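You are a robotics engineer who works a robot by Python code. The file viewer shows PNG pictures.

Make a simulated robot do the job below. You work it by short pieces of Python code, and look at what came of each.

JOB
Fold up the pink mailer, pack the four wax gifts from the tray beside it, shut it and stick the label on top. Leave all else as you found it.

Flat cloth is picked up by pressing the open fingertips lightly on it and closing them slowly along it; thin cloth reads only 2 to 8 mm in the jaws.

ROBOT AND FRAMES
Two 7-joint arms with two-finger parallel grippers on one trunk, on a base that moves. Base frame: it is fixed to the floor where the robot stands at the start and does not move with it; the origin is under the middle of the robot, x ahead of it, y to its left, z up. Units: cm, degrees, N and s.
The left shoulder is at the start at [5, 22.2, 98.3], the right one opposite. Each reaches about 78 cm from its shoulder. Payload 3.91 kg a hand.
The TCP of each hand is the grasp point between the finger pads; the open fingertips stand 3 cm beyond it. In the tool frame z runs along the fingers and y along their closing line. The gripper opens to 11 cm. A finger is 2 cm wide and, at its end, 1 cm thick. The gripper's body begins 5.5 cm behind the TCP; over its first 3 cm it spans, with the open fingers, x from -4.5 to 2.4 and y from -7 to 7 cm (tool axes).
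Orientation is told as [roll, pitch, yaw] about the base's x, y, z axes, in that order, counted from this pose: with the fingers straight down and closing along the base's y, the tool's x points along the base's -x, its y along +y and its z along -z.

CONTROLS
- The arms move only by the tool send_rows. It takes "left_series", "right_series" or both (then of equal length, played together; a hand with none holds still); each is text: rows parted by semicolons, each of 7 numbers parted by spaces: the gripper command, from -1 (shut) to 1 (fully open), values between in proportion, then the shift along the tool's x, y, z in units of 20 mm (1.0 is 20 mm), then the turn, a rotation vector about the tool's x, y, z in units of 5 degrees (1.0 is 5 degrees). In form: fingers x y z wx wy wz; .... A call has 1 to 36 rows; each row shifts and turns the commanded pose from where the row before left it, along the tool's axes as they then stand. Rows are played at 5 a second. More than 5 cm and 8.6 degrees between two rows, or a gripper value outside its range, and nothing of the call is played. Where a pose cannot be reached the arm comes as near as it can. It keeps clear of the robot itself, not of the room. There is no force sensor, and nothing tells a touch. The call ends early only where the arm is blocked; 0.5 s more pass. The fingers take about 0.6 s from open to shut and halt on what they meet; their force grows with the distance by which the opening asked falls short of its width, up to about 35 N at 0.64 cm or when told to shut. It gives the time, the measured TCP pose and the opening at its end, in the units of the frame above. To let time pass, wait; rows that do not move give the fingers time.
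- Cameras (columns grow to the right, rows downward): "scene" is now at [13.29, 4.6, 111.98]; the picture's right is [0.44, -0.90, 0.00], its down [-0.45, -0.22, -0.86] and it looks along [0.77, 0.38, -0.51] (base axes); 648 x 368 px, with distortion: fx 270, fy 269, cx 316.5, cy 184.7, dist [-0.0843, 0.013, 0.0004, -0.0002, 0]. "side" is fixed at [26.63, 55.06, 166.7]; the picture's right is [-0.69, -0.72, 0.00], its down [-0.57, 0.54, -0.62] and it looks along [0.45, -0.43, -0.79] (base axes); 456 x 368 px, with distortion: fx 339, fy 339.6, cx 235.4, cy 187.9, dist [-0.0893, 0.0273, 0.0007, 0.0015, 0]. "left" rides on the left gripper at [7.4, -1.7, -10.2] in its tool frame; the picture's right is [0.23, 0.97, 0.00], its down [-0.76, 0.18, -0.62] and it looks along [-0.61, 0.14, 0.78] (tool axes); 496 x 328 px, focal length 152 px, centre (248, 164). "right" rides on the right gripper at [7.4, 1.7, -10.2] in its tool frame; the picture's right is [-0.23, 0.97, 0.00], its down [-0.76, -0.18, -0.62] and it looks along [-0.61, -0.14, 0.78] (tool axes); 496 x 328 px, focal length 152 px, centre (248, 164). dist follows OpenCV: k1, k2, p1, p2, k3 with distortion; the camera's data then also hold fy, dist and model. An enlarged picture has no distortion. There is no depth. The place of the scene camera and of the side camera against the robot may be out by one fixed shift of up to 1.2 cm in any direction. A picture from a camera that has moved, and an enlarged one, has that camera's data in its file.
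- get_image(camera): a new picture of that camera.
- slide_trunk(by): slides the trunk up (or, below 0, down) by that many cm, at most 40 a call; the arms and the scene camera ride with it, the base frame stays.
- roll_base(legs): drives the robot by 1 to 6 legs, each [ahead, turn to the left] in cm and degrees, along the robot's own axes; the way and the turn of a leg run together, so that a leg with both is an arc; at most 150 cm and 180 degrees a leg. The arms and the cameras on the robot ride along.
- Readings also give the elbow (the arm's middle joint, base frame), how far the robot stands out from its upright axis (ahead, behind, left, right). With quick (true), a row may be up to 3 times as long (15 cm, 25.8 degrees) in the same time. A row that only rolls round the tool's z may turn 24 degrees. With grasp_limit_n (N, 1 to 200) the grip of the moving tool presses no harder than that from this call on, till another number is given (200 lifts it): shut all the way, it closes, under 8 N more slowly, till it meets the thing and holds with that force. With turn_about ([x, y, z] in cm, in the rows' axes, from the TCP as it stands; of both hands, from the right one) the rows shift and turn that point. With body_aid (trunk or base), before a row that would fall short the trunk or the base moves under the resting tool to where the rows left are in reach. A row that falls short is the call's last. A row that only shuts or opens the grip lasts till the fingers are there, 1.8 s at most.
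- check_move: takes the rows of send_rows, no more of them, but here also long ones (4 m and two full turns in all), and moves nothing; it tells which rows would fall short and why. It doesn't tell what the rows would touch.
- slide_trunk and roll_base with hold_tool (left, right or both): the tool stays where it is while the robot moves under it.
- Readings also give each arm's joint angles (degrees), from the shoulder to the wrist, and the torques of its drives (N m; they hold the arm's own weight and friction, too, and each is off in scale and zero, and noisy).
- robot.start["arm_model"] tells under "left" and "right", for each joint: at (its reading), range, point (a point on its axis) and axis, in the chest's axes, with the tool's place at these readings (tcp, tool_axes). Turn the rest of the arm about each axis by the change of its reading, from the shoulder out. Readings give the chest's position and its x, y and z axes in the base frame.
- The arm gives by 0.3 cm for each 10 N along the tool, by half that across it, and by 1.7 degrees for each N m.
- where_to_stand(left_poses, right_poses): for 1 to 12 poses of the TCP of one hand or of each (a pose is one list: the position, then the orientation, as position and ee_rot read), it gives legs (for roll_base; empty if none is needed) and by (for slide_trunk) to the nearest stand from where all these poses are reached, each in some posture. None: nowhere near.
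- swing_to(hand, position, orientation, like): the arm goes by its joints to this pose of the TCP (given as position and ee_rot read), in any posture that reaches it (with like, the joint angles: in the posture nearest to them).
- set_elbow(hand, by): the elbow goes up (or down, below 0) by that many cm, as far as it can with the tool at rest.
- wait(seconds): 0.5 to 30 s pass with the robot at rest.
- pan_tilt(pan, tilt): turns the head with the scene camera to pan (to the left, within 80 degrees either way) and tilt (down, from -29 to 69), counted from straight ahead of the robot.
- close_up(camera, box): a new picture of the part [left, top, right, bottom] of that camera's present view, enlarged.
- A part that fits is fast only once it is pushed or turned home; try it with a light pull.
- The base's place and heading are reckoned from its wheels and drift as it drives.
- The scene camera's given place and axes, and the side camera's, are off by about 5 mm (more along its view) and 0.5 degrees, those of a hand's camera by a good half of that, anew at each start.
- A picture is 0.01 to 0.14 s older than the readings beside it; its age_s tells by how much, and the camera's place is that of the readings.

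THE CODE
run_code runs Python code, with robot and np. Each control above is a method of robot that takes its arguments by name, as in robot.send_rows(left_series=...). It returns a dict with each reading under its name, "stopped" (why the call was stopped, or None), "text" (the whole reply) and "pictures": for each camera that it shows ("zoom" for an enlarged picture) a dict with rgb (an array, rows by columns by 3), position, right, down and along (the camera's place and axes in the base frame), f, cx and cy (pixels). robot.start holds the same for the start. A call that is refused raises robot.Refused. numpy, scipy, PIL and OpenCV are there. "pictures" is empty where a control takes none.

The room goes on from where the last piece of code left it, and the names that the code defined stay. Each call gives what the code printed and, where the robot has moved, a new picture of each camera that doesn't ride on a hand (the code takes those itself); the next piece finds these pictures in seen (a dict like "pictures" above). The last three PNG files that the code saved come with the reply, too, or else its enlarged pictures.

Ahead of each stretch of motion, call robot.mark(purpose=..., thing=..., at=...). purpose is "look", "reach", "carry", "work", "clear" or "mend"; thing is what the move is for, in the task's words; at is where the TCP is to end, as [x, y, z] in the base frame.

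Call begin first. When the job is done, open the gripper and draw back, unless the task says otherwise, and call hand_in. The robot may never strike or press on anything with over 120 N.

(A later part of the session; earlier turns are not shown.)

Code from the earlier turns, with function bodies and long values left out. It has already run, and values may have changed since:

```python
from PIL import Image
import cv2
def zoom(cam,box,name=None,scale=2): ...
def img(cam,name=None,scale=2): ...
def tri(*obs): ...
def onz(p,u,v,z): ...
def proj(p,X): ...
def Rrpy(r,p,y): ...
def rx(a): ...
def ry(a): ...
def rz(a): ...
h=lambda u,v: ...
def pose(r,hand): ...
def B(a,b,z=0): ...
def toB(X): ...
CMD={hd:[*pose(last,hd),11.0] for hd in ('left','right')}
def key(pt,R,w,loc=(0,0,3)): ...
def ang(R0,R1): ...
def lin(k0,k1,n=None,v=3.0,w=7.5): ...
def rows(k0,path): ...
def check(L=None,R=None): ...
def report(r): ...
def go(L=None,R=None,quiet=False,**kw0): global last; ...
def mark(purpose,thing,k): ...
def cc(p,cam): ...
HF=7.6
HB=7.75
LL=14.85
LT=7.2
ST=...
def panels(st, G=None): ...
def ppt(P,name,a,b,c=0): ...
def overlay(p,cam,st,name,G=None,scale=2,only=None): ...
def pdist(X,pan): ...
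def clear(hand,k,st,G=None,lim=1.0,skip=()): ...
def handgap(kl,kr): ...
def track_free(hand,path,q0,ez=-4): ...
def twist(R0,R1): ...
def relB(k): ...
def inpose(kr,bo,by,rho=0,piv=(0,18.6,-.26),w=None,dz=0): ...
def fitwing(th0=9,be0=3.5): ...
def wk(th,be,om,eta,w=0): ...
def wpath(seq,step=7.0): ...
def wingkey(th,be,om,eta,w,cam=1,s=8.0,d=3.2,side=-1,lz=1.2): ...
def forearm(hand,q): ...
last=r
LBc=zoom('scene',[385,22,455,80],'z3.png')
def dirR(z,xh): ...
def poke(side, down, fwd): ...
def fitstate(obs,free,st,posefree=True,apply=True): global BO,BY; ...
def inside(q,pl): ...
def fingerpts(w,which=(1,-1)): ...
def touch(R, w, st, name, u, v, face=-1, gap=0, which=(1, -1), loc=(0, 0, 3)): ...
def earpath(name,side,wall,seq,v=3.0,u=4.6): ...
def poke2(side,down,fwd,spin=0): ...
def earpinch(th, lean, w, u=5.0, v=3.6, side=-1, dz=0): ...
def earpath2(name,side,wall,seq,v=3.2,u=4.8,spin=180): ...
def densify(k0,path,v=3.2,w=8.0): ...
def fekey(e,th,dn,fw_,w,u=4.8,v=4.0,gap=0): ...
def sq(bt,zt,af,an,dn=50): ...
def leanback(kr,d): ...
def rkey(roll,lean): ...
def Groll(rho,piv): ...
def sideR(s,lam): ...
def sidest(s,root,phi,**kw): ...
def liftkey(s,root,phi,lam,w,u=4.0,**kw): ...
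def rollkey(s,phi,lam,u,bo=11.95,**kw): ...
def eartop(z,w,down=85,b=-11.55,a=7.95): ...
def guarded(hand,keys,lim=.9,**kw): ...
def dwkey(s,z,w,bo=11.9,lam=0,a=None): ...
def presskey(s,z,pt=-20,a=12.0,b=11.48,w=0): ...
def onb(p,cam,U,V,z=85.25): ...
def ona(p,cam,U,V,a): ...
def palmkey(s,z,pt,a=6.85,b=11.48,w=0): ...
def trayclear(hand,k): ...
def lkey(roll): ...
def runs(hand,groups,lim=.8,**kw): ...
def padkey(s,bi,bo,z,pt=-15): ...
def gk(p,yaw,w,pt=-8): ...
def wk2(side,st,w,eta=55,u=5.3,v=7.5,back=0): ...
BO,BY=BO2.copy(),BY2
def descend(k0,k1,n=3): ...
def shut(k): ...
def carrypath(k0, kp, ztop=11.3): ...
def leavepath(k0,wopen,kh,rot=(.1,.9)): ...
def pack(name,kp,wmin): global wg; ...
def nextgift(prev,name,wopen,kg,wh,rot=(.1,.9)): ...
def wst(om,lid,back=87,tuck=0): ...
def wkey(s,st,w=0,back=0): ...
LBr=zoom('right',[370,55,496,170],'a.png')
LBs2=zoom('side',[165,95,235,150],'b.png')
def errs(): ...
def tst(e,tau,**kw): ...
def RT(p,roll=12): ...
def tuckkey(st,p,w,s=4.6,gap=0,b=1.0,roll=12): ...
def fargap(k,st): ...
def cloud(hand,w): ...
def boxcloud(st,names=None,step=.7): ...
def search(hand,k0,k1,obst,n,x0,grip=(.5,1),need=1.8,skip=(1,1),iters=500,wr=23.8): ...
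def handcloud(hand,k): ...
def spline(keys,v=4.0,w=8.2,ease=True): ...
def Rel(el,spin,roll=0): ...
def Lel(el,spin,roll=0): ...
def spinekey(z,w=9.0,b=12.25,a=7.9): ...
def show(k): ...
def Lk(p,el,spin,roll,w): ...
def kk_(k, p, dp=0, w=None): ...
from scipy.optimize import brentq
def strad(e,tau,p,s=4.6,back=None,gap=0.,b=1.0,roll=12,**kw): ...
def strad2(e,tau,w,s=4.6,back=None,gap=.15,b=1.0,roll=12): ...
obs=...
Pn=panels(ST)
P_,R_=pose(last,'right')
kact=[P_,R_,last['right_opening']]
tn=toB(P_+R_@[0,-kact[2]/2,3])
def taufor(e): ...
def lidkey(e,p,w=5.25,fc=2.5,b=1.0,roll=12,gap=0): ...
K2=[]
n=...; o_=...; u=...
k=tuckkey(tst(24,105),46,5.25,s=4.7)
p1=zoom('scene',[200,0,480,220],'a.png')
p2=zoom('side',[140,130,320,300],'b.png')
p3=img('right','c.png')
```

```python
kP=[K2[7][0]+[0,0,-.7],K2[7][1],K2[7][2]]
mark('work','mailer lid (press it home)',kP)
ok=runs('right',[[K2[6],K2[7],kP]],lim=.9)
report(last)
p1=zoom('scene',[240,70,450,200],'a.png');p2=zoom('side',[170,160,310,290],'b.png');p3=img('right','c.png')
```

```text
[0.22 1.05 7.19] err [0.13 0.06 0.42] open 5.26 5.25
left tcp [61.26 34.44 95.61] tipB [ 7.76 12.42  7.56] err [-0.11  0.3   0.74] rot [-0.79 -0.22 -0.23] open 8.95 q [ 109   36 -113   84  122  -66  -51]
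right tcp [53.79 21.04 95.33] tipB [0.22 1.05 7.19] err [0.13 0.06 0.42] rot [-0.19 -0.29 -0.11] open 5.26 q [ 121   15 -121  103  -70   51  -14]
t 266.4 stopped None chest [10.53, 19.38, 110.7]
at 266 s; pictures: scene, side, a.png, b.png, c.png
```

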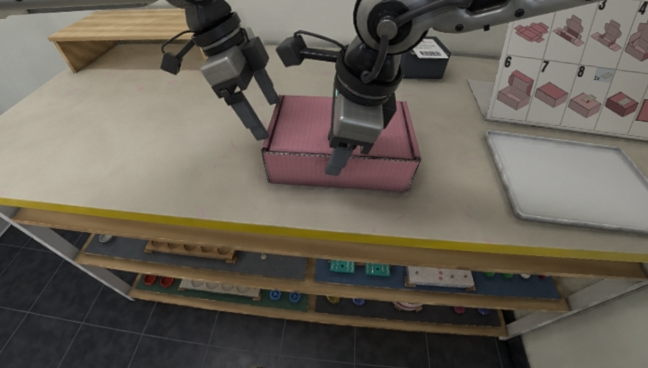

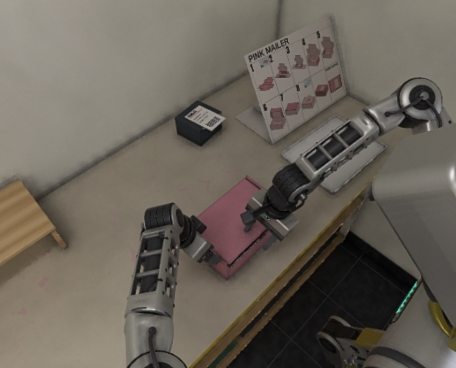

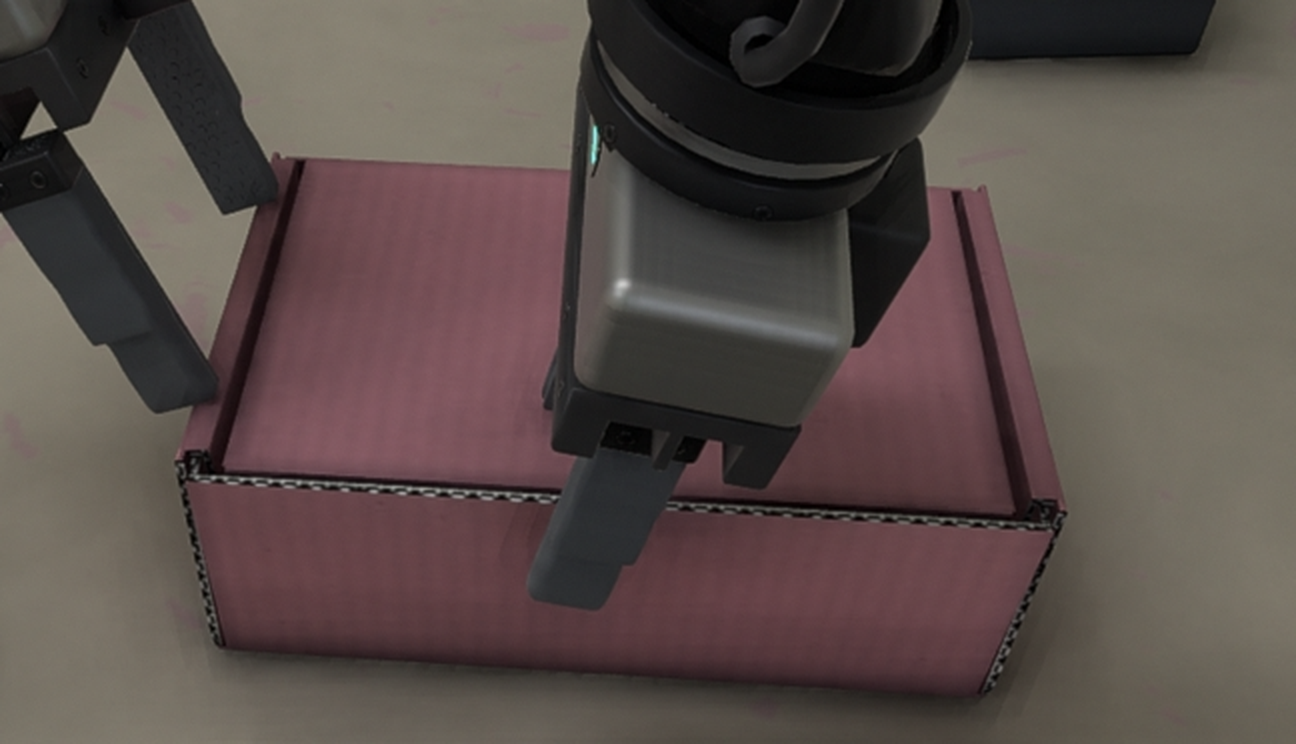

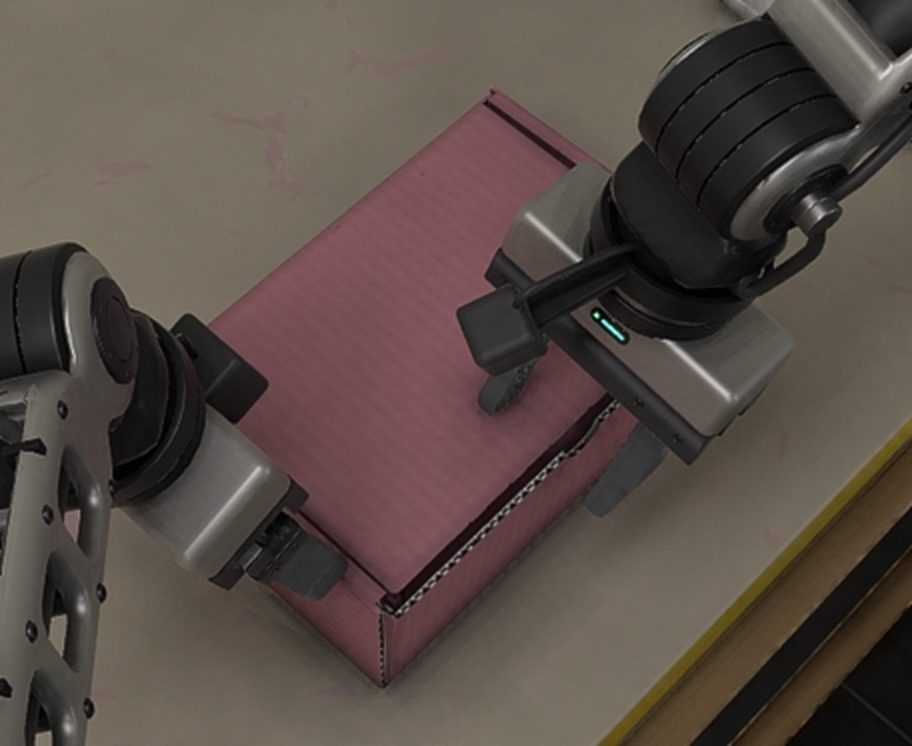

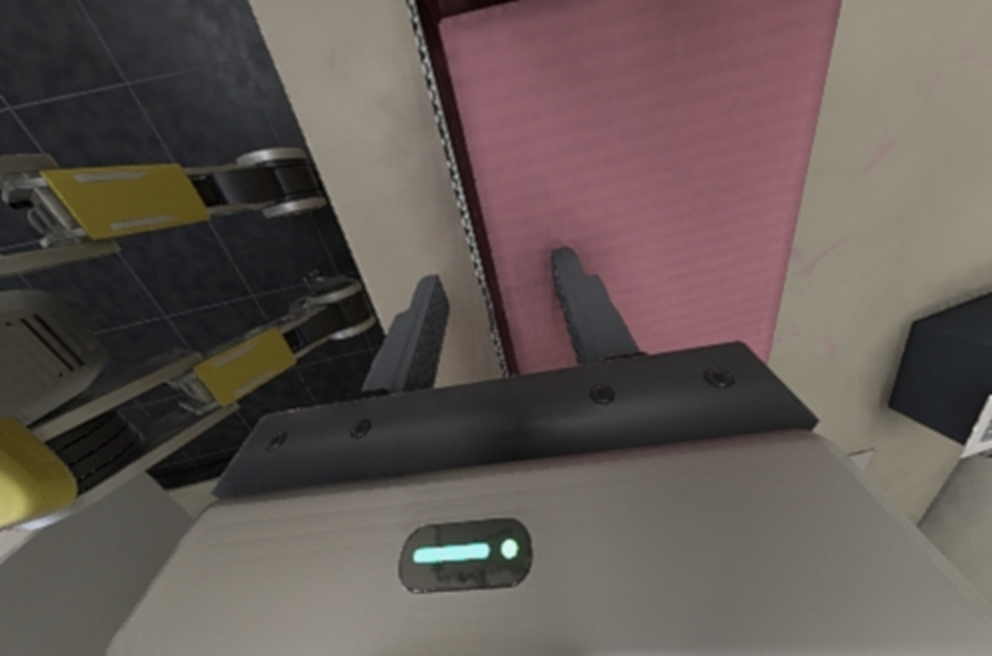

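```python
LO={'nL':((369,322),(608,487),(638,393)),'nR':((479,577),(793,322),(1009,384)),'fL':((844,148),(259,304),(484,171)),'fR':((972,421),(448,151),(816,165))}
LP={}
for k,(a,b,c) in LO.items():
    X,e=tri((cc(LBr,'right'),*h(*a)),(cc(LBs2,'side'),*h(*b)),(cc(LBc,'scene'),*h(*c)));LP[k]=X;print(k,X.round(2),e)
print('w',np.linalg.norm(LP['nL']-LP['nR']),np.linalg.norm(LP['fL']-LP['fR']),'l',np.linalg.norm(LP['nL']-LP['fL']),np.linalg.norm(LP['nR']-LP['fR']))
def sv(p,name,s=2): im=Image.fromarray(np.clip(p['rgb']*1.35,0,255).astype('uint8'));im.resize((im.width*s,im.height*s),Image.LANCZOS).save(name)
sv(LBr,'a.png');sv(LBs2,'b.png');sv(LBc,'c.png')
```

```text
nL [91.18  3.9  92.41] [0.05, 0.04, 0.01]
nR [92.54 -3.64 92.41] [0.04, 0.04, 0.01]
fL [102.42   5.87  92.53] [0.02, 0.02, 0.0]
fR [103.8   -1.66  92.5 ] [0.0, 0.0, 0.0]
w 7.663683661010363 7.652188195561093 l 11.417191451159658 11.43341464215782
at 266 s; pictures: a.png, b.png, c.png
```

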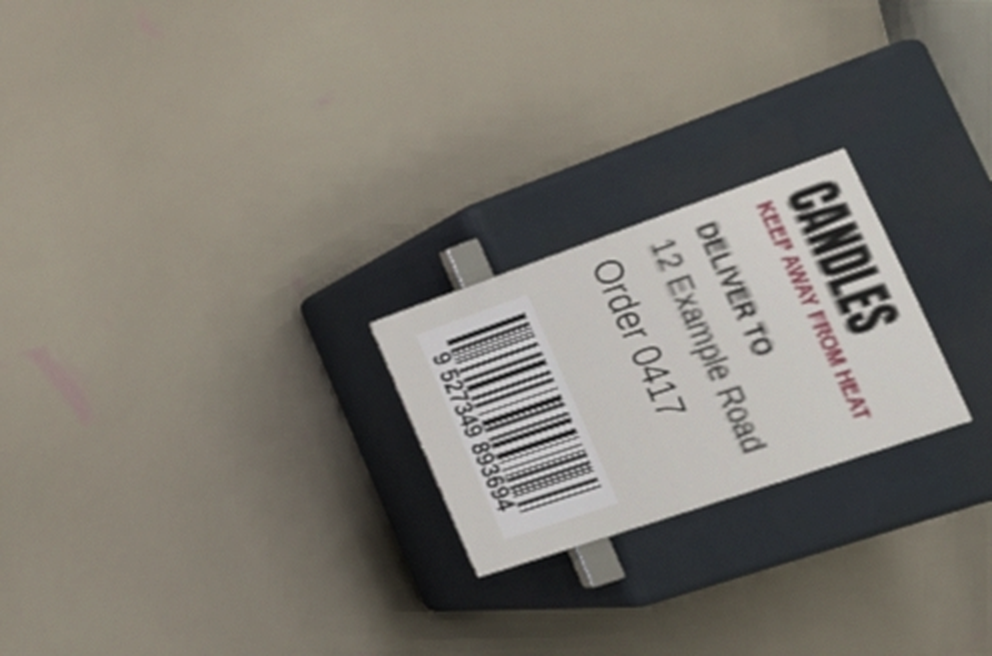

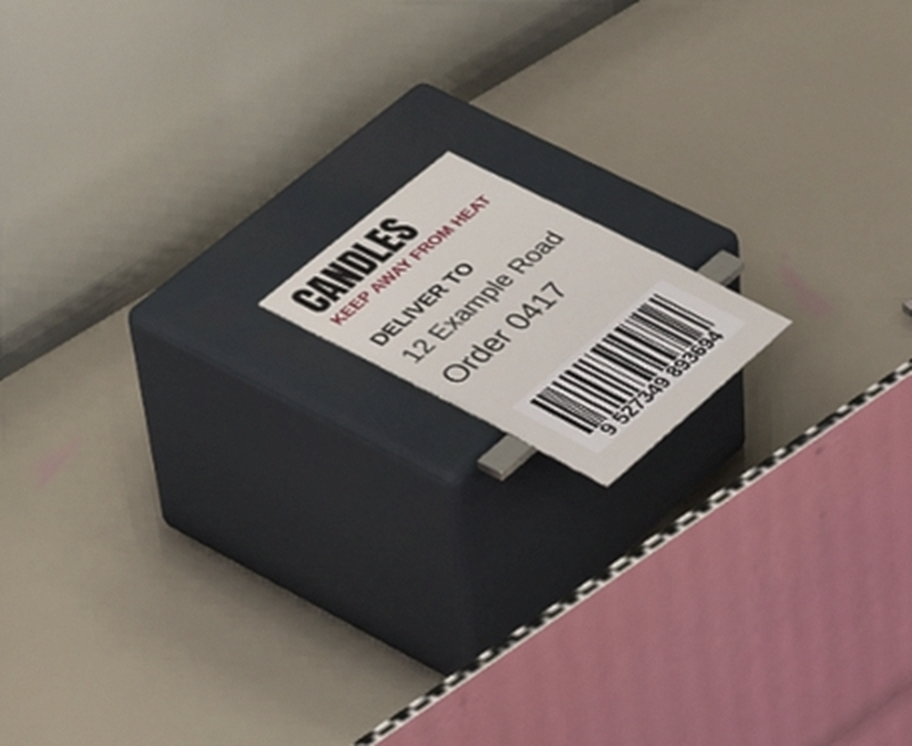

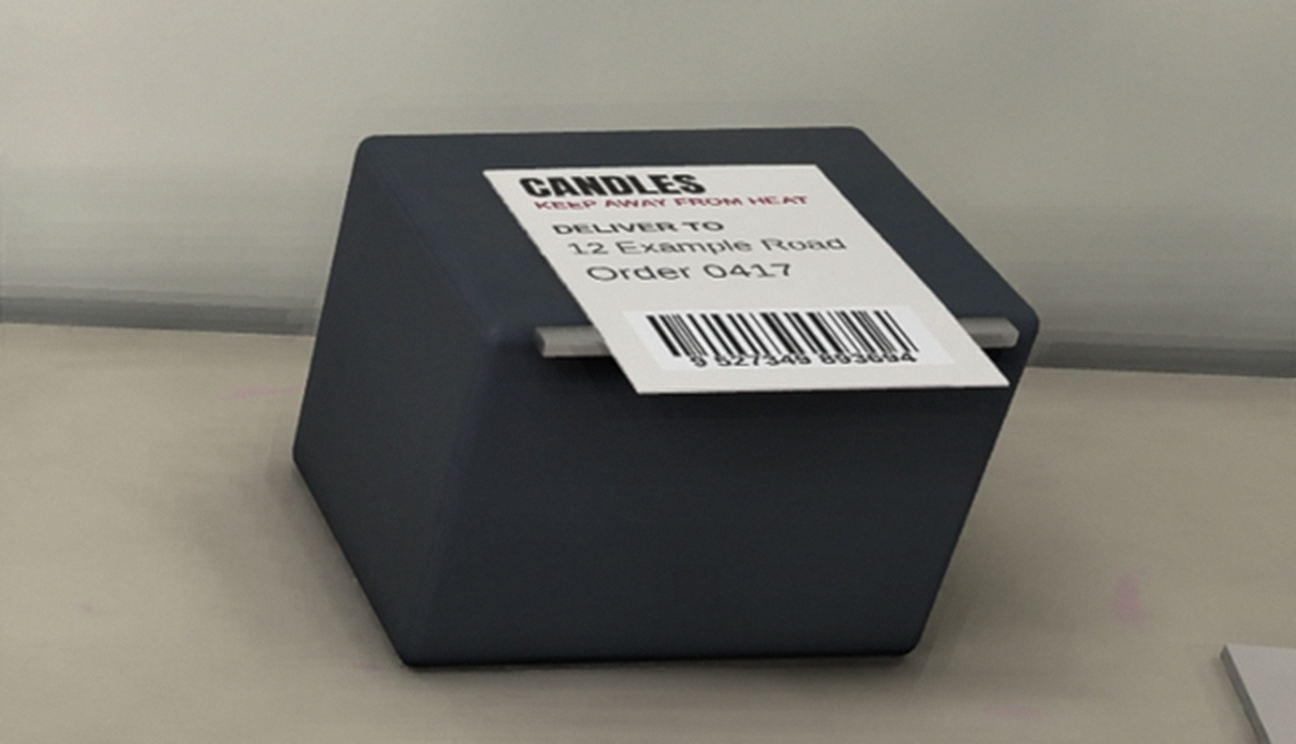

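```python
for nm,a,b,c in [('barL',(441,251),(500,470),(547,337)),('barR',(587,586),(742,262),(1017,332))]:
    X,e=tri((cc(LBr,'right'),*h(*a)),(cc(LBs2,'side'),*h(*b)),(cc(LBc,'scene'),*h(*c)));LP[nm]=X;print(nm,X.round(2),e)
LN=(LP['nL']+LP['nR'])/2;LF=(LP['fL']+LP['fR'])/2;LY=np.degrees(np.arctan2(*(LF-LN)[[1,0]]));LU=rz(LY)@[1,0,0]
print(LN,LY,'overhang',(LP['barL']-LN)@LU,(LP['barR']-LN)@LU)
def RH(yaw,down,roll=0): return rz(yaw)@ry(-(90-down))@rx(roll)@Rrpy(0,0,-90)
print(RH(LY,4).round(2))
for dn in (0,4,8):
    kG=key(LN+1.9*LU,RH(LY,dn),2.0)
    r=robot.check_move(right_series=rows(CMD['right'],lin(CMD['right'],kG,v=8,w=15)));print(dn,r['text'])
print({k:v for k,v in last.items() if k not in('pictures','text')})
ps=zoom('side',[170,10,400,200],'a.png');pq=zoom('scene',[380,0,648,160],'b.png')
```

```text
barL [93.29  5.49 92.53] [0.09, 0.05, 0.04]
barR [95.08 -4.3  92.42] [0.06, 0.04, 0.02]
[91.86  0.13 92.41] 9.979311667211922 overhang 2.3383277430617855 2.4072683914959465
[[-0.17  0.07  0.98]
 [ 0.98  0.01  0.17]
 [-0.    1.   -0.07]]
0 right hand would fall short: row 5, 6 (row 5: joint 5 at its end (1 is at the shoulder); short by 4.4 cm and 9.0 degrees; another posture of the arm reaches the last pose; with body_aid the robot looks for a place from which the rows are in reach)
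4 every row is in reach
8 every row is in reach
{'stopped': None, 't': 266.4, 'left_position': [61.26, 34.44, 95.61], 'left_ee_rot': [0.2, -20.8, -87.7], 'left_opening': 8.95, 'left_joint angles': [108.6, 35.9, -113.4, 84.2, 122.5, -65.7, -50.6], 'left_joint torques': [8.62, -1.94, 2.14, -0.82, -0.4, -0.01, -0.09], 'left_elbow': [38.45, 58.52, 117.8], 'right_position': [53.79, 21.04, 95.33], 'right_ee_rot': [10.5, 11.6, -85.4], 'right_opening': 5.26, 'right_joint angles': [121.1, 15.4, -120.7, 102.9, -70.5, 50.9, -14.4], 'right_joint torques': [11.28, -0.88, 3.23, -2.94, -0.07, -0.12, 0.02], 'right_elbow': [42.03, -8.1, 125.16], "right joints allow a turn about the tool's z of": [210.0, -160.0], 'trunk travel left (down, up)': [-34.9, 13.3], 'robot x, y, heading': [10.52, 19.44, 1.7], 'stands out': [57.0, 29.3, 45.4, 34.8], 'chest position': [10.53, 19.38, 110.7], 'chest axes': [[0.9995, 0.0329, 0.0016], [-0.0329, 0.9995, 0.0002], [-0.0016, -0.0003, 1.0]], 'head pan, tilt': [5.0, 50.0]}
at 266 s; pictures: scene, side, a.png, b.png
```

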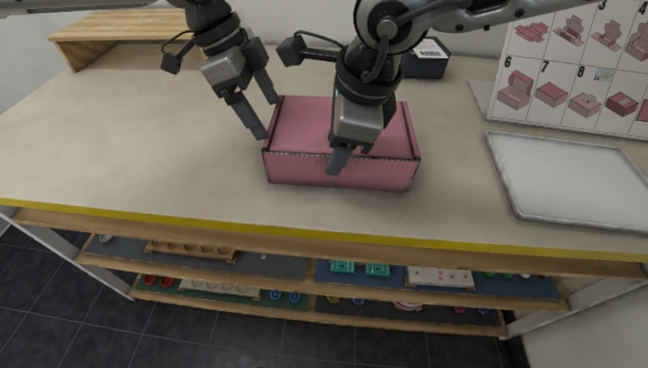

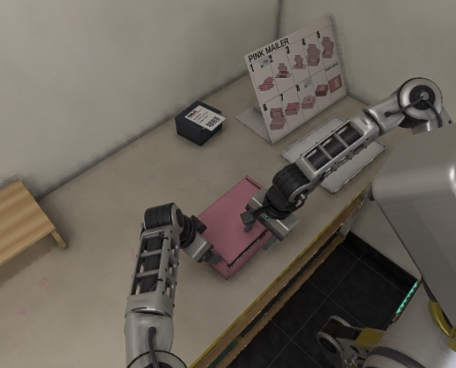

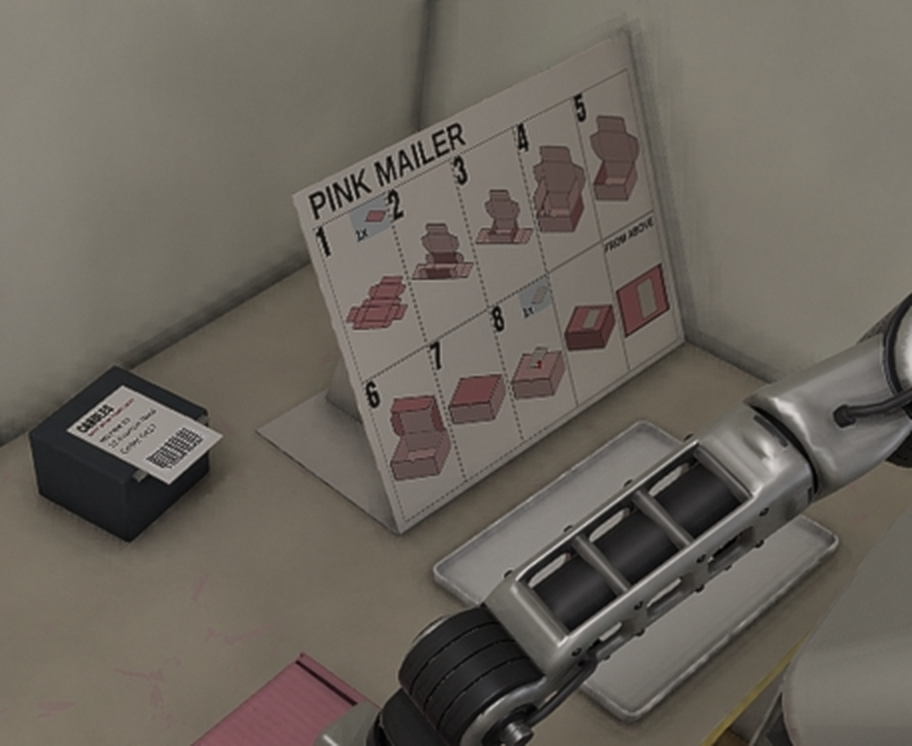

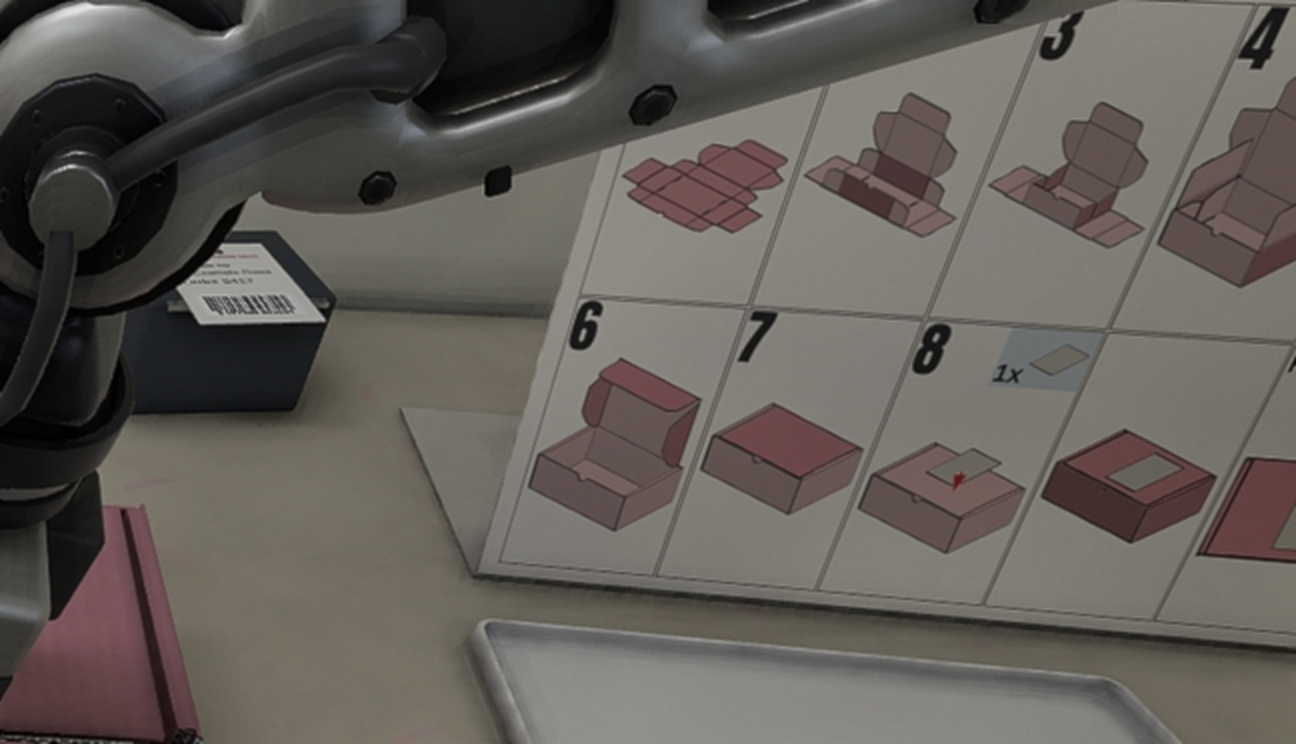

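```python
ps=zoom('side',[305,65,350,110],'a.png');pq=zoom('scene',[575,60,648,130],'b.png')
```

```text
at 266 s; pictures: a.png, b.png
```

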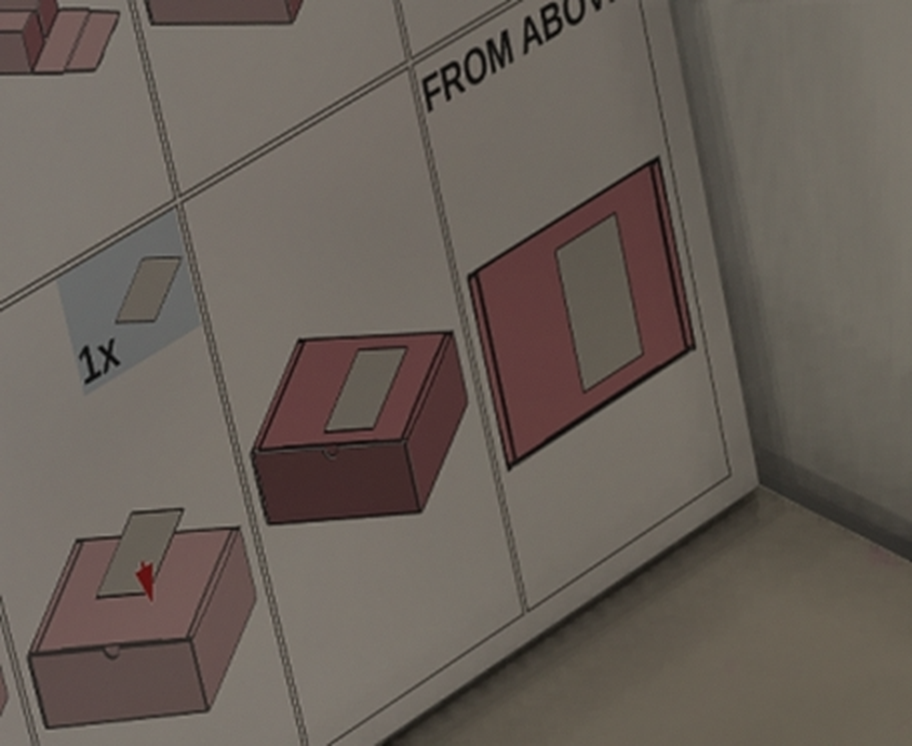

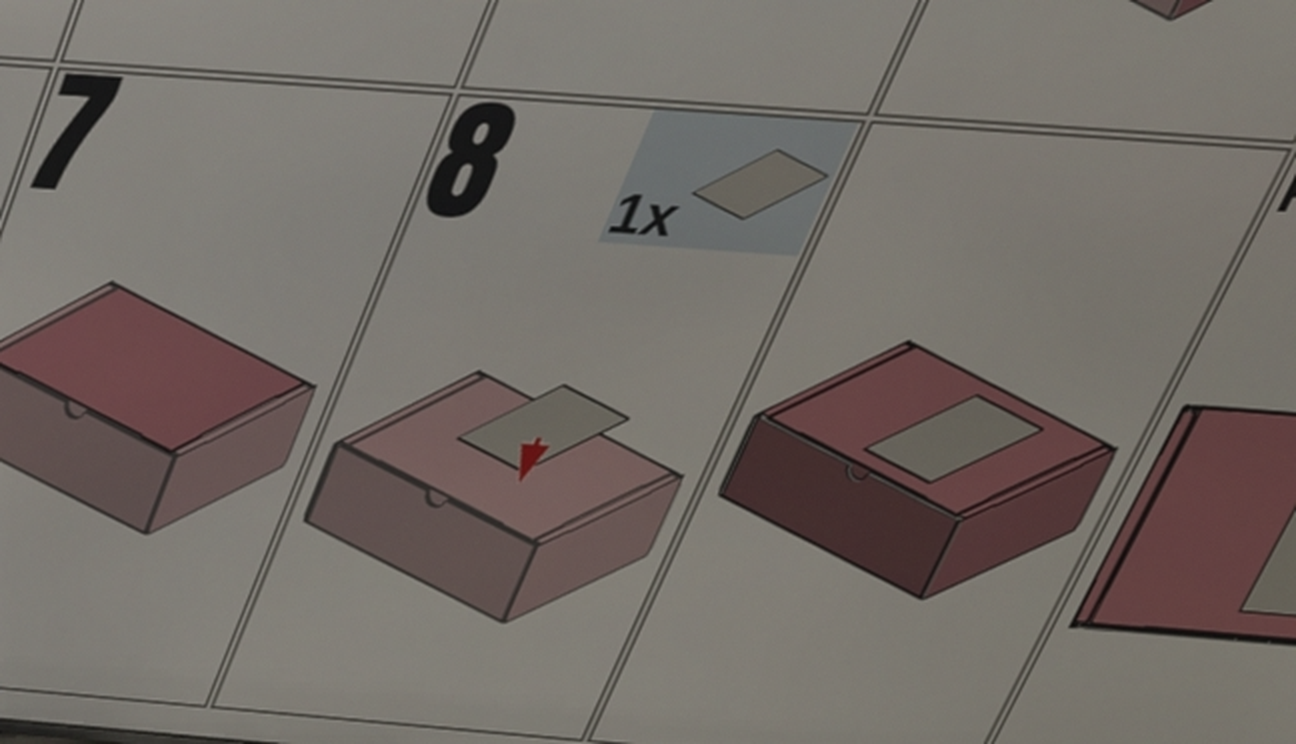

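```python
H_=cv2.getPerspectiveTransform(np.float32([(469,275),(659,158),(695,349),(509,469)]),np.float32([(15.8,11.88),(15.8,-11.88),(-.13,-11.88),(-.13,11.88)]))
q=cv2.perspectiveTransform(np.float32([[(555,251),(615,213),(643,354),(584,393)]]),H_)[0];print(q.round(2),q.mean(0))
H_=cv2.getPerspectiveTransform(np.float32([(909,341),(1116,449),(961,519),(755,416)]),np.float32([(15.8,11.88),(15.8,-11.88),(-.13,-11.88),(-.13,11.88)]))
q=cv2.perspectiveTransform(np.float32([[(978,395),(1043,429),(931,483),(866,449)]]),H_)[0];print(q.round(2),q.mean(0))
ps=zoom('side',[170,10,400,200]);pq=zoom('scene',[380,0,648,160])
for nm,a,b in [('board foot near-left',(400,533),(474,574)),('plate far-left',(257,432),(400,408))]:
    print(nm,tri((cc(ps,'side'),*h(*a)),(cc(pq,'scene'),*h(*b))))
print(onz(cc(ps,'side'),*h(435,572),86.5))
```

```text
[[13.7   1.92]
 [13.76 -5.66]
 [ 2.01 -5.75]
 [ 1.92  1.83]] [ 7.85 -1.92]
[[13.98  2.05]
 [13.95 -5.47]
 [ 2.17 -5.77]
 [ 2.31  1.92]] [ 8.1  -1.82]
board foot near-left (array([ 77.98, -11.41,  85.41]), [0.09, 0.09])
plate far-left (array([ 96.85, -11.95,  85.31]), [0.02, 0.02])
[72.06 -9.28 86.5 ]
at 266 s; pictures: 615_zoom.png, 616_zoom.png
```

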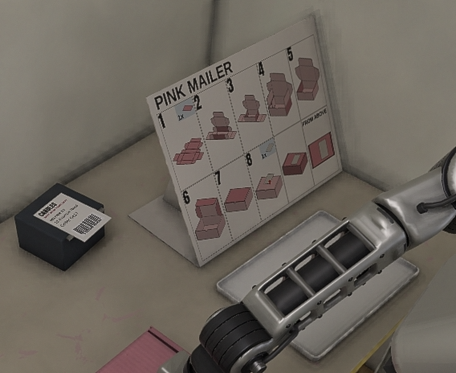

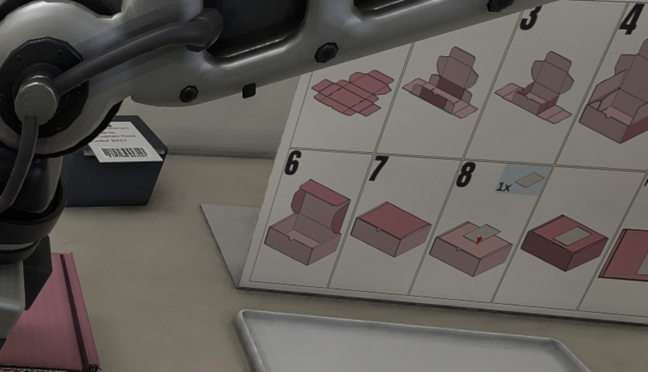

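```python
ST.update(lid=85.5,tuck=89)
kG=key(LN+1.85*LU+[0,0,-.05],RH(LY,4),2.4)
kPre=key(LN-2.2*LU+[0,0,.1],RH(LY,4),2.4)
k0=CMD['right'];t0=k0[0]+k0[1]@[0,0,3]
WR=[k0,key(t0+[0,-.3,4],RT(14,10),5.25),key([66,11,100.5],RH(5,48,5),4),key([80,1,97.5],RH(9,18),2.8),key(LN-6*LU+[0,0,1.0],RH(LY,6),2.4),kPre]
tr=spline(WR)
stc=dict(ST)
for k in tr: print((k[0]+k[1]@[0,0,3]).round(1),clear('right',k,stc,lim=2.0),handgap(CMD['left'],k))
r=check(R=tr+[kG])
for e,q in track_free('right',tr+[kG],last['right_joint angles'],ez=5): print(e,q)
```

```text
[54.1 21.3 96. ] [] 7.1
[56.1 19.4 99. ] [] 9.0
[ 59.2  16.7 100.2] [] 10.8
[ 62.3  14.  100.5] [] 12.7
[ 65.5  11.4 100.5] [] 14.4
[ 68.8   8.8 100.5] [] 16.1
[ 72.    6.3 100.3] [] 18.1
[75.3  3.9 99.7] [] 20.1
[78.5  1.9 98.5] [] 22.2
[81.3  0.3 96.5] [] 24.3
[84.2 -0.8 94.3] [] 25.5
[87.8 -0.7 92.9] [] 25.9
[89.7 -0.3 92.5] ['body/table 1.7'] 25.8
check: right hand would fall short: row 10, 11, 12, 13 (row 10: joint 5 at its end (1 is at the shoulder); short by 1.7 cm and 3.0 degrees; another posture of the arm reaches the last pose; with body_aid the robot looks for a place from which the rows are in reach)
0.0 [100  22 -89 105 -92  80  -8]
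0.0 [100  25 -85 107 -98  85 -10]
0.0 [ 100   29  -85  108 -104   84  -13]
0.0 [ 101   34  -88  109 -110   79  -17]
0.0 [ 102   38  -92  109 -116   72  -19]
0.0 [ 103   42  -97  108 -123   65  -20]
0.0 [ 104   44 -103  105 -131   56  -18]
0.0 [ 105   45 -110  101 -142   47  -11]
0.0 [ 105   43 -119   96 -159   39    4]
0.0 [ 105   39 -130   88 -183   35   31]
0.0 [ 104   28 -145   77 -202   38   62]
0.0 [  97   22 -146   61 -209   37   74]
0.1 [  93   18 -146   52 -212   34   78]
0.3 [  84   10 -146   25 -224   23   96]
at 266 s; pictures: scene, side
```

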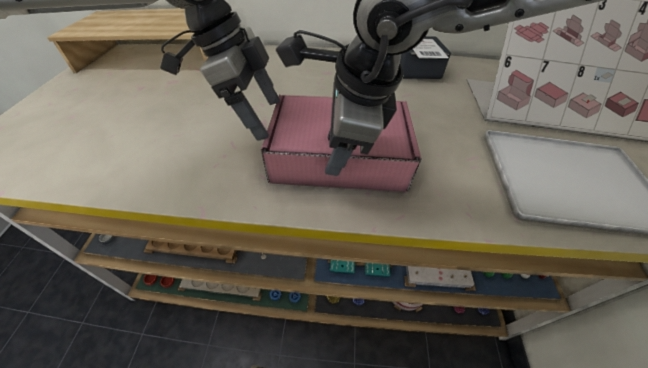

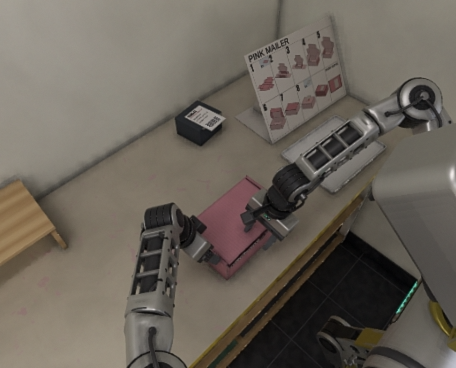

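```python
def RH2(yaw,down,spin=0): return RH(yaw,down)@rz(spin)
def tryR(path):
    r=robot.check_move(right_series=rows(CMD['right'],path));return r['text'][:110]
for yw in (10,18,26,34):
  for xm,ym,zm in [(82,3,100),(86,3,98)]:
    WR=[k0,key(t0+[0,-.3,4],RT(14,10),5.25),key([68,11,100.5],RH(yw,58,3),4),key([xm,ym,zm],RH(yw,30),2.8),key(LN-5*LU+[0,0,1.2],RH(LY+2,10),2.4),kPre]
    tr=spline(WR);print(yw,xm,len(tr),tryR(tr+[kG]))
```

```text
10 82 14 every row is in reach
10 86 15 every row is in reach
18 82 14 every row is in reach
18 86 15 every row is in reach
26 82 15 every row is in reach
26 86 16 every row is in reach
34 82 15 every row is in reach
34 86 17 every row is in reach
at 266 s; pictures: scene, side
```

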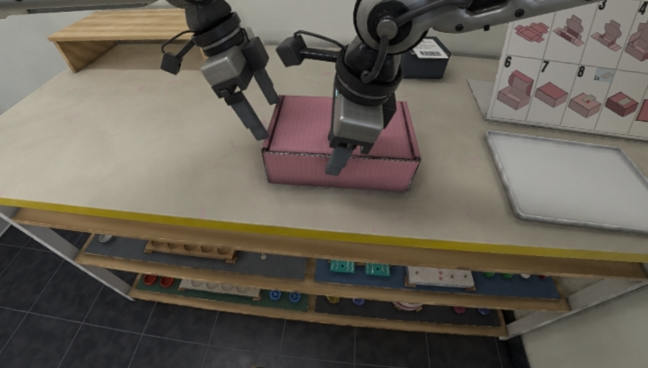

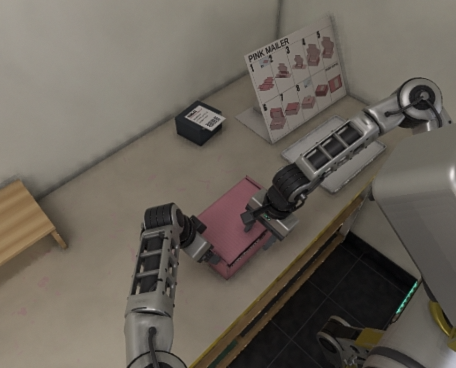

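```python
WR=[k0,key(t0+[0,-.3,4],RT(14,10),5.25),key([68,11,100.5],RH(16,58,3),4),key([82,3,100],RH(16,30),2.8),key(LN-5*LU+[0,0,1.4],RH(LY+2,10),2.4),kPre]
tr=spline(WR)
for k in tr: print((k[0]+k[1]@[0,0,3]).round(1),round(np.degrees(np.arcsin(-k[1][2,2]))),clear('right',k,stc,lim=2.0),handgap(CMD['left'],k))
def placekey(p,up=0,d=1.85,w=0,af=13.56,b=-1.9):
    R=RH(BY,p);return key(B(af,b,7.75+up),R,w,loc=(0,0,3+11.42-d))
WB=[shut(kG),key(LN-1*LU+[0,0,3],RH(LY,4),0),key([78,4,100],RH(7,8),0),key([63,15,100],RH(4,11),0),placekey(12,2),]
tb=spline(WB)
for k in tb: print((k[0]+k[1]@[0,0,3]).round(1),clear('right',k,stc,lim=2.0),handgap(CMD['left'],k))
print(len(tr),len(tb));r=check(R=tr+[kG]+tb+[placekey(12)])
```

```text
[54.1 21.4 95.9] 73 [] 7.1
[55.9 19.7 98.9] 70 [] 8.7
[ 58.9  17.3 100. ] 67 [] 10.2
[ 62.   14.9 100.3] 64 [] 11.9
[ 65.3  12.7 100.4] 61 [] 13.9
[ 68.7  10.6 100.5] 57 [] 16.0
[ 72.2   8.7 100.9] 52 [] 18.0
[ 75.8   6.9 101.3] 46 [] 19.7
[ 79.3   5.1 101.2] 38 [] 21.4
[ 81.8   3.2 100.1] 31 [] 23.1
[83.6  1.1 97.9] 23 [] 25.1
[85.3 -0.4 95.3] 15 [] 26.5
[88.  -0.6 93.2] 7 [] 26.2
[89.7 -0.3 92.5] 4 ['body/table 1.7'] 25.8
[91.1 -0.  95.2] [] 26.1
[87.9  0.2 97.3] [] 25.6
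[84.4  1.1 98.7] [] 23.8
[81.   2.5 99.5] [] 21.7
[ 77.6   4.2 100.1] [] 19.5
[ 74.3   6.2 100.6] [] 17.2
[ 71.2   8.4 101.1] [] 14.8
[ 68.1  10.8 101.2] [] 12.9
[ 65.1  13.2 100.8] [] 11.4
[62.3 15.6 99.7] [] 10.0
[59.7 17.8 97.9] [] 9.6
[58.4 18.9 97. ] [] 9.6
14 12
check: every row is in reach
at 266 s; pictures: scene, side
```

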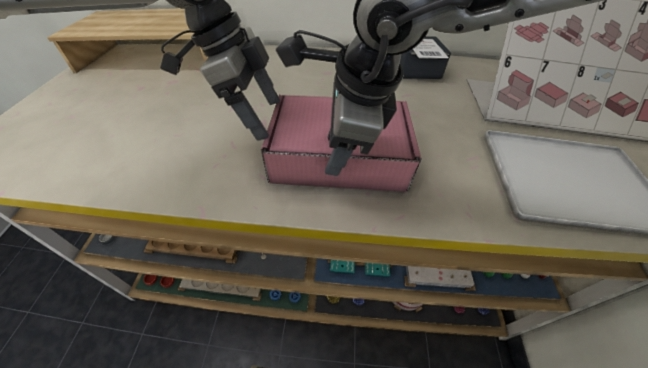

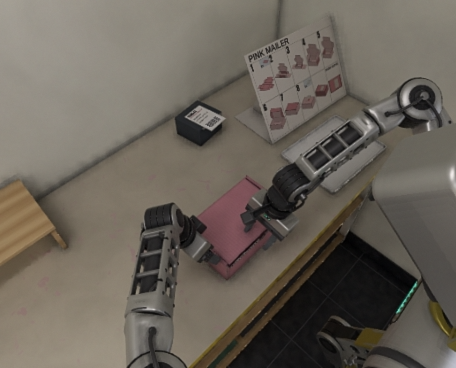

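```python
mark('reach','label on the dispenser',kPre)
go(R=tr)
print(forearm('right',last['right_joint angles']))
p1=zoom('scene',[240,20,480,200],'a.png');p2=zoom('side',[165,85,265,175],'b.png');p3=img('right','c.png')
```

```text
left tcp [61.27 34.43 95.61] tipB [ 7.77 12.41  7.56] err [-0.1   0.29  0.74] rot [-0.8  -0.13 -0.27] open 8.96 q [ 108   36 -113   84  122  -66  -51]
right tcp [86.73 -0.91 92.82] tipB [ 34.6  -22.58   7.36] err [-0.02 -0.14  0.1 ] rot [ 0.    0.   -0.18] open 2.4 q [  49   16  -27   53 -165    9  -74]
t 271.2 stopped None chest [10.78, 19.42, 110.79]
(4.0, array([40., -9., 93.]), array([68., -4., 94.]))
at 271 s; pictures: scene, side, a.png, b.png, c.png
```

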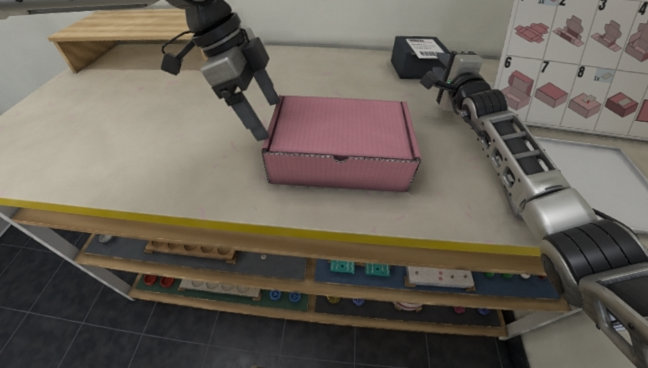

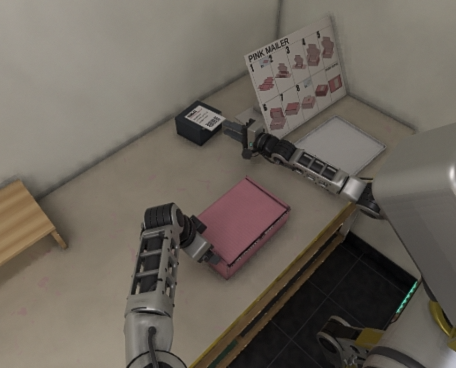

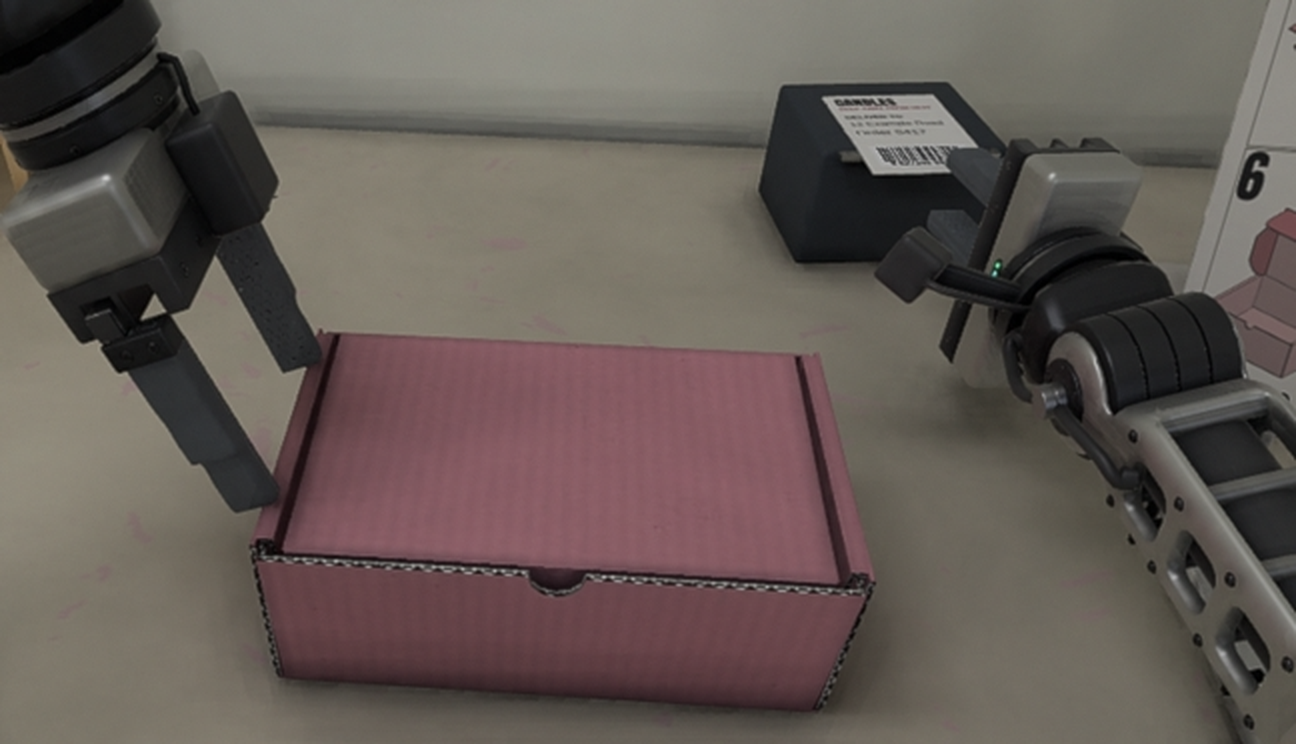

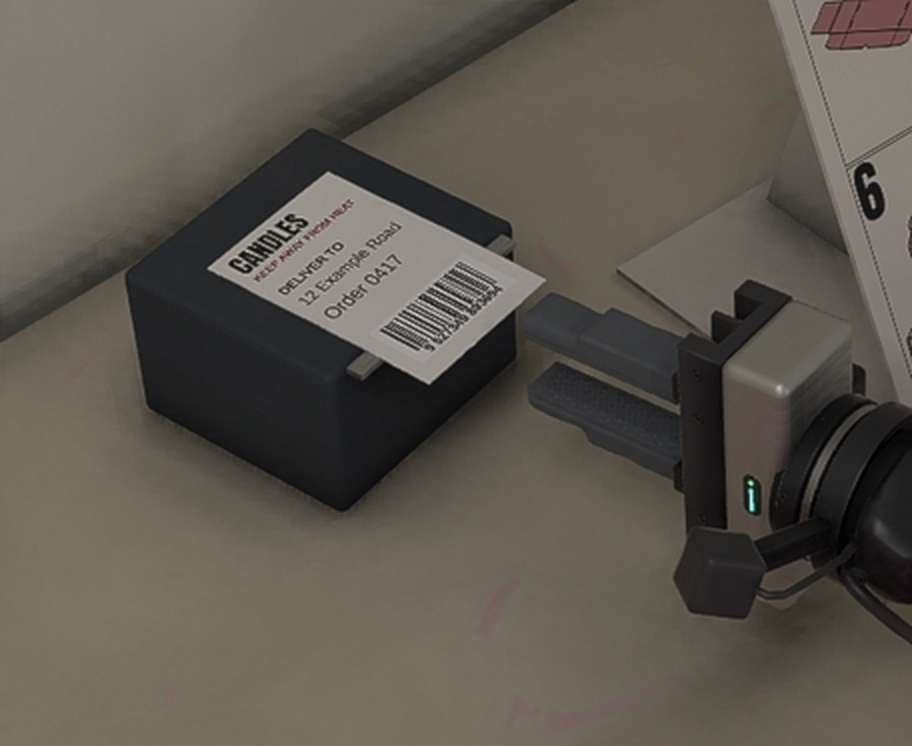

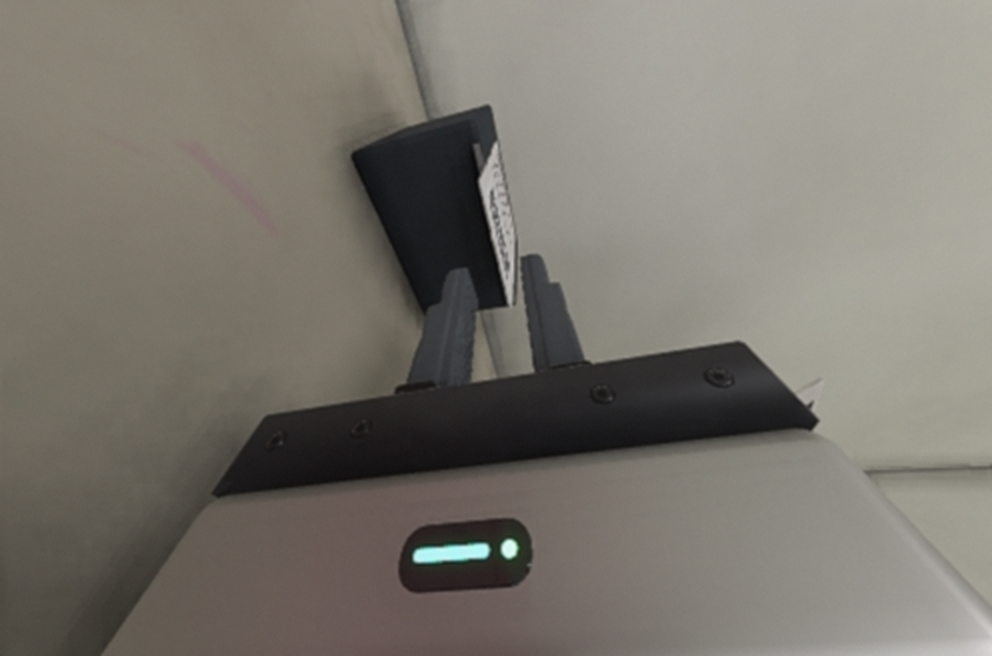

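```python
pz=zoom('right',[215,55,295,175],'a.png')
for k in ('nL','nR','fL','fR','barL'): print(k,(np.array(proj(cc(pz,'right'),LP[k]))*2).round())
r=check(R=descend(kPre,kG,2))
```

```text
nL [405. 205.]
nR [491. 552.]
fL [456.  93.]
fR [506. 350.]
barL [408. 103.]
check: every row is in reach
at 271 s; pictures: scene, side, a.png
```

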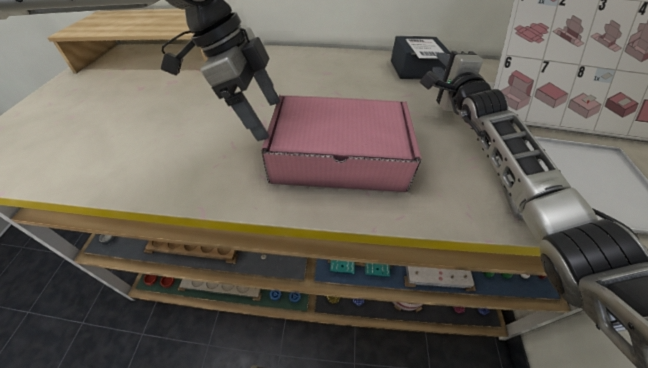

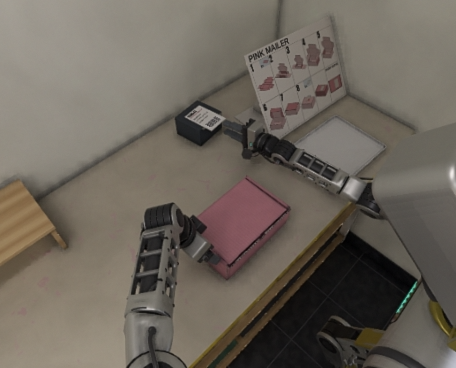

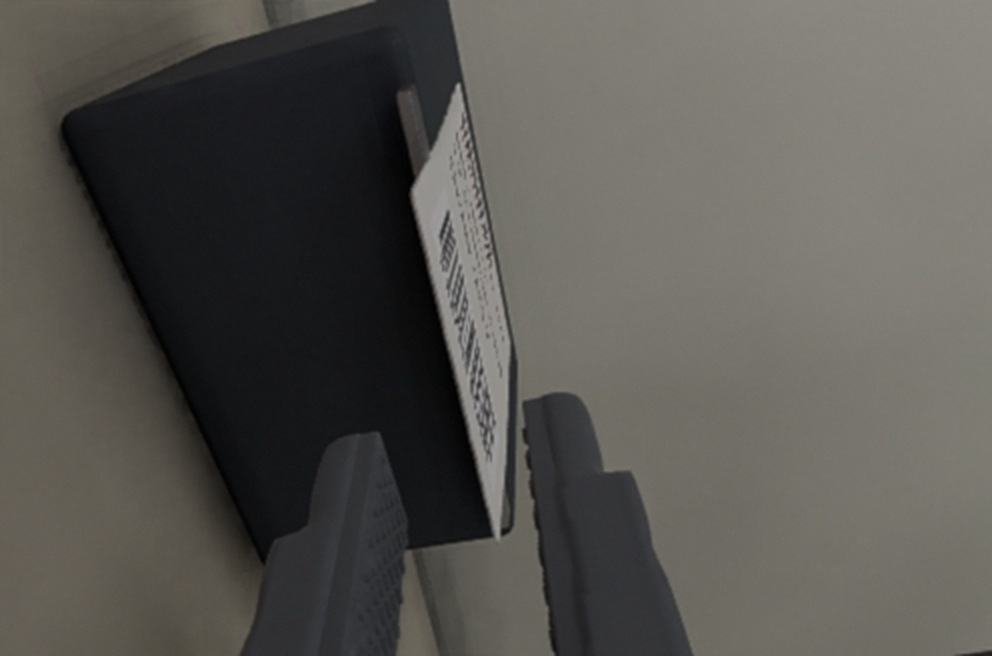

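```python
kG=key(LN+1.85*LU+[0,.15,.05],RH(LY,3),2.4)
mark('reach','label on the dispenser',kG)
go(R=descend(kPre,kG,3)+[shut(kG)])
print(forearm('right',last['right_joint angles']))
p2=zoom('side',[165,85,265,175],'b.png');p3=zoom('right',[205,45,305,175],'c.png')
```

```text
left tcp [61.27 34.42 95.61] tipB [ 7.77 12.4   7.56] err [-0.1   0.28  0.74] rot [-0.8  -0.13 -0.27] open 8.96 q [ 108   36 -113   84  122  -66  -50]
right tcp [90.72  0.02 92.87] tipB [ 38.63 -21.82   7.46] err [-0.01 -0.06  0.25] rot [-0.1  -0.02 -0.08] open 0.0 q [  65   10  -45   22 -157   -6  -68]
t 272.7 stopped None chest [10.78, 19.42, 110.79]
(4.3, array([ 44.,  -6., 100.]), array([72., -3., 94.]))
at 273 s; pictures: scene, side, b.png, c.png
```

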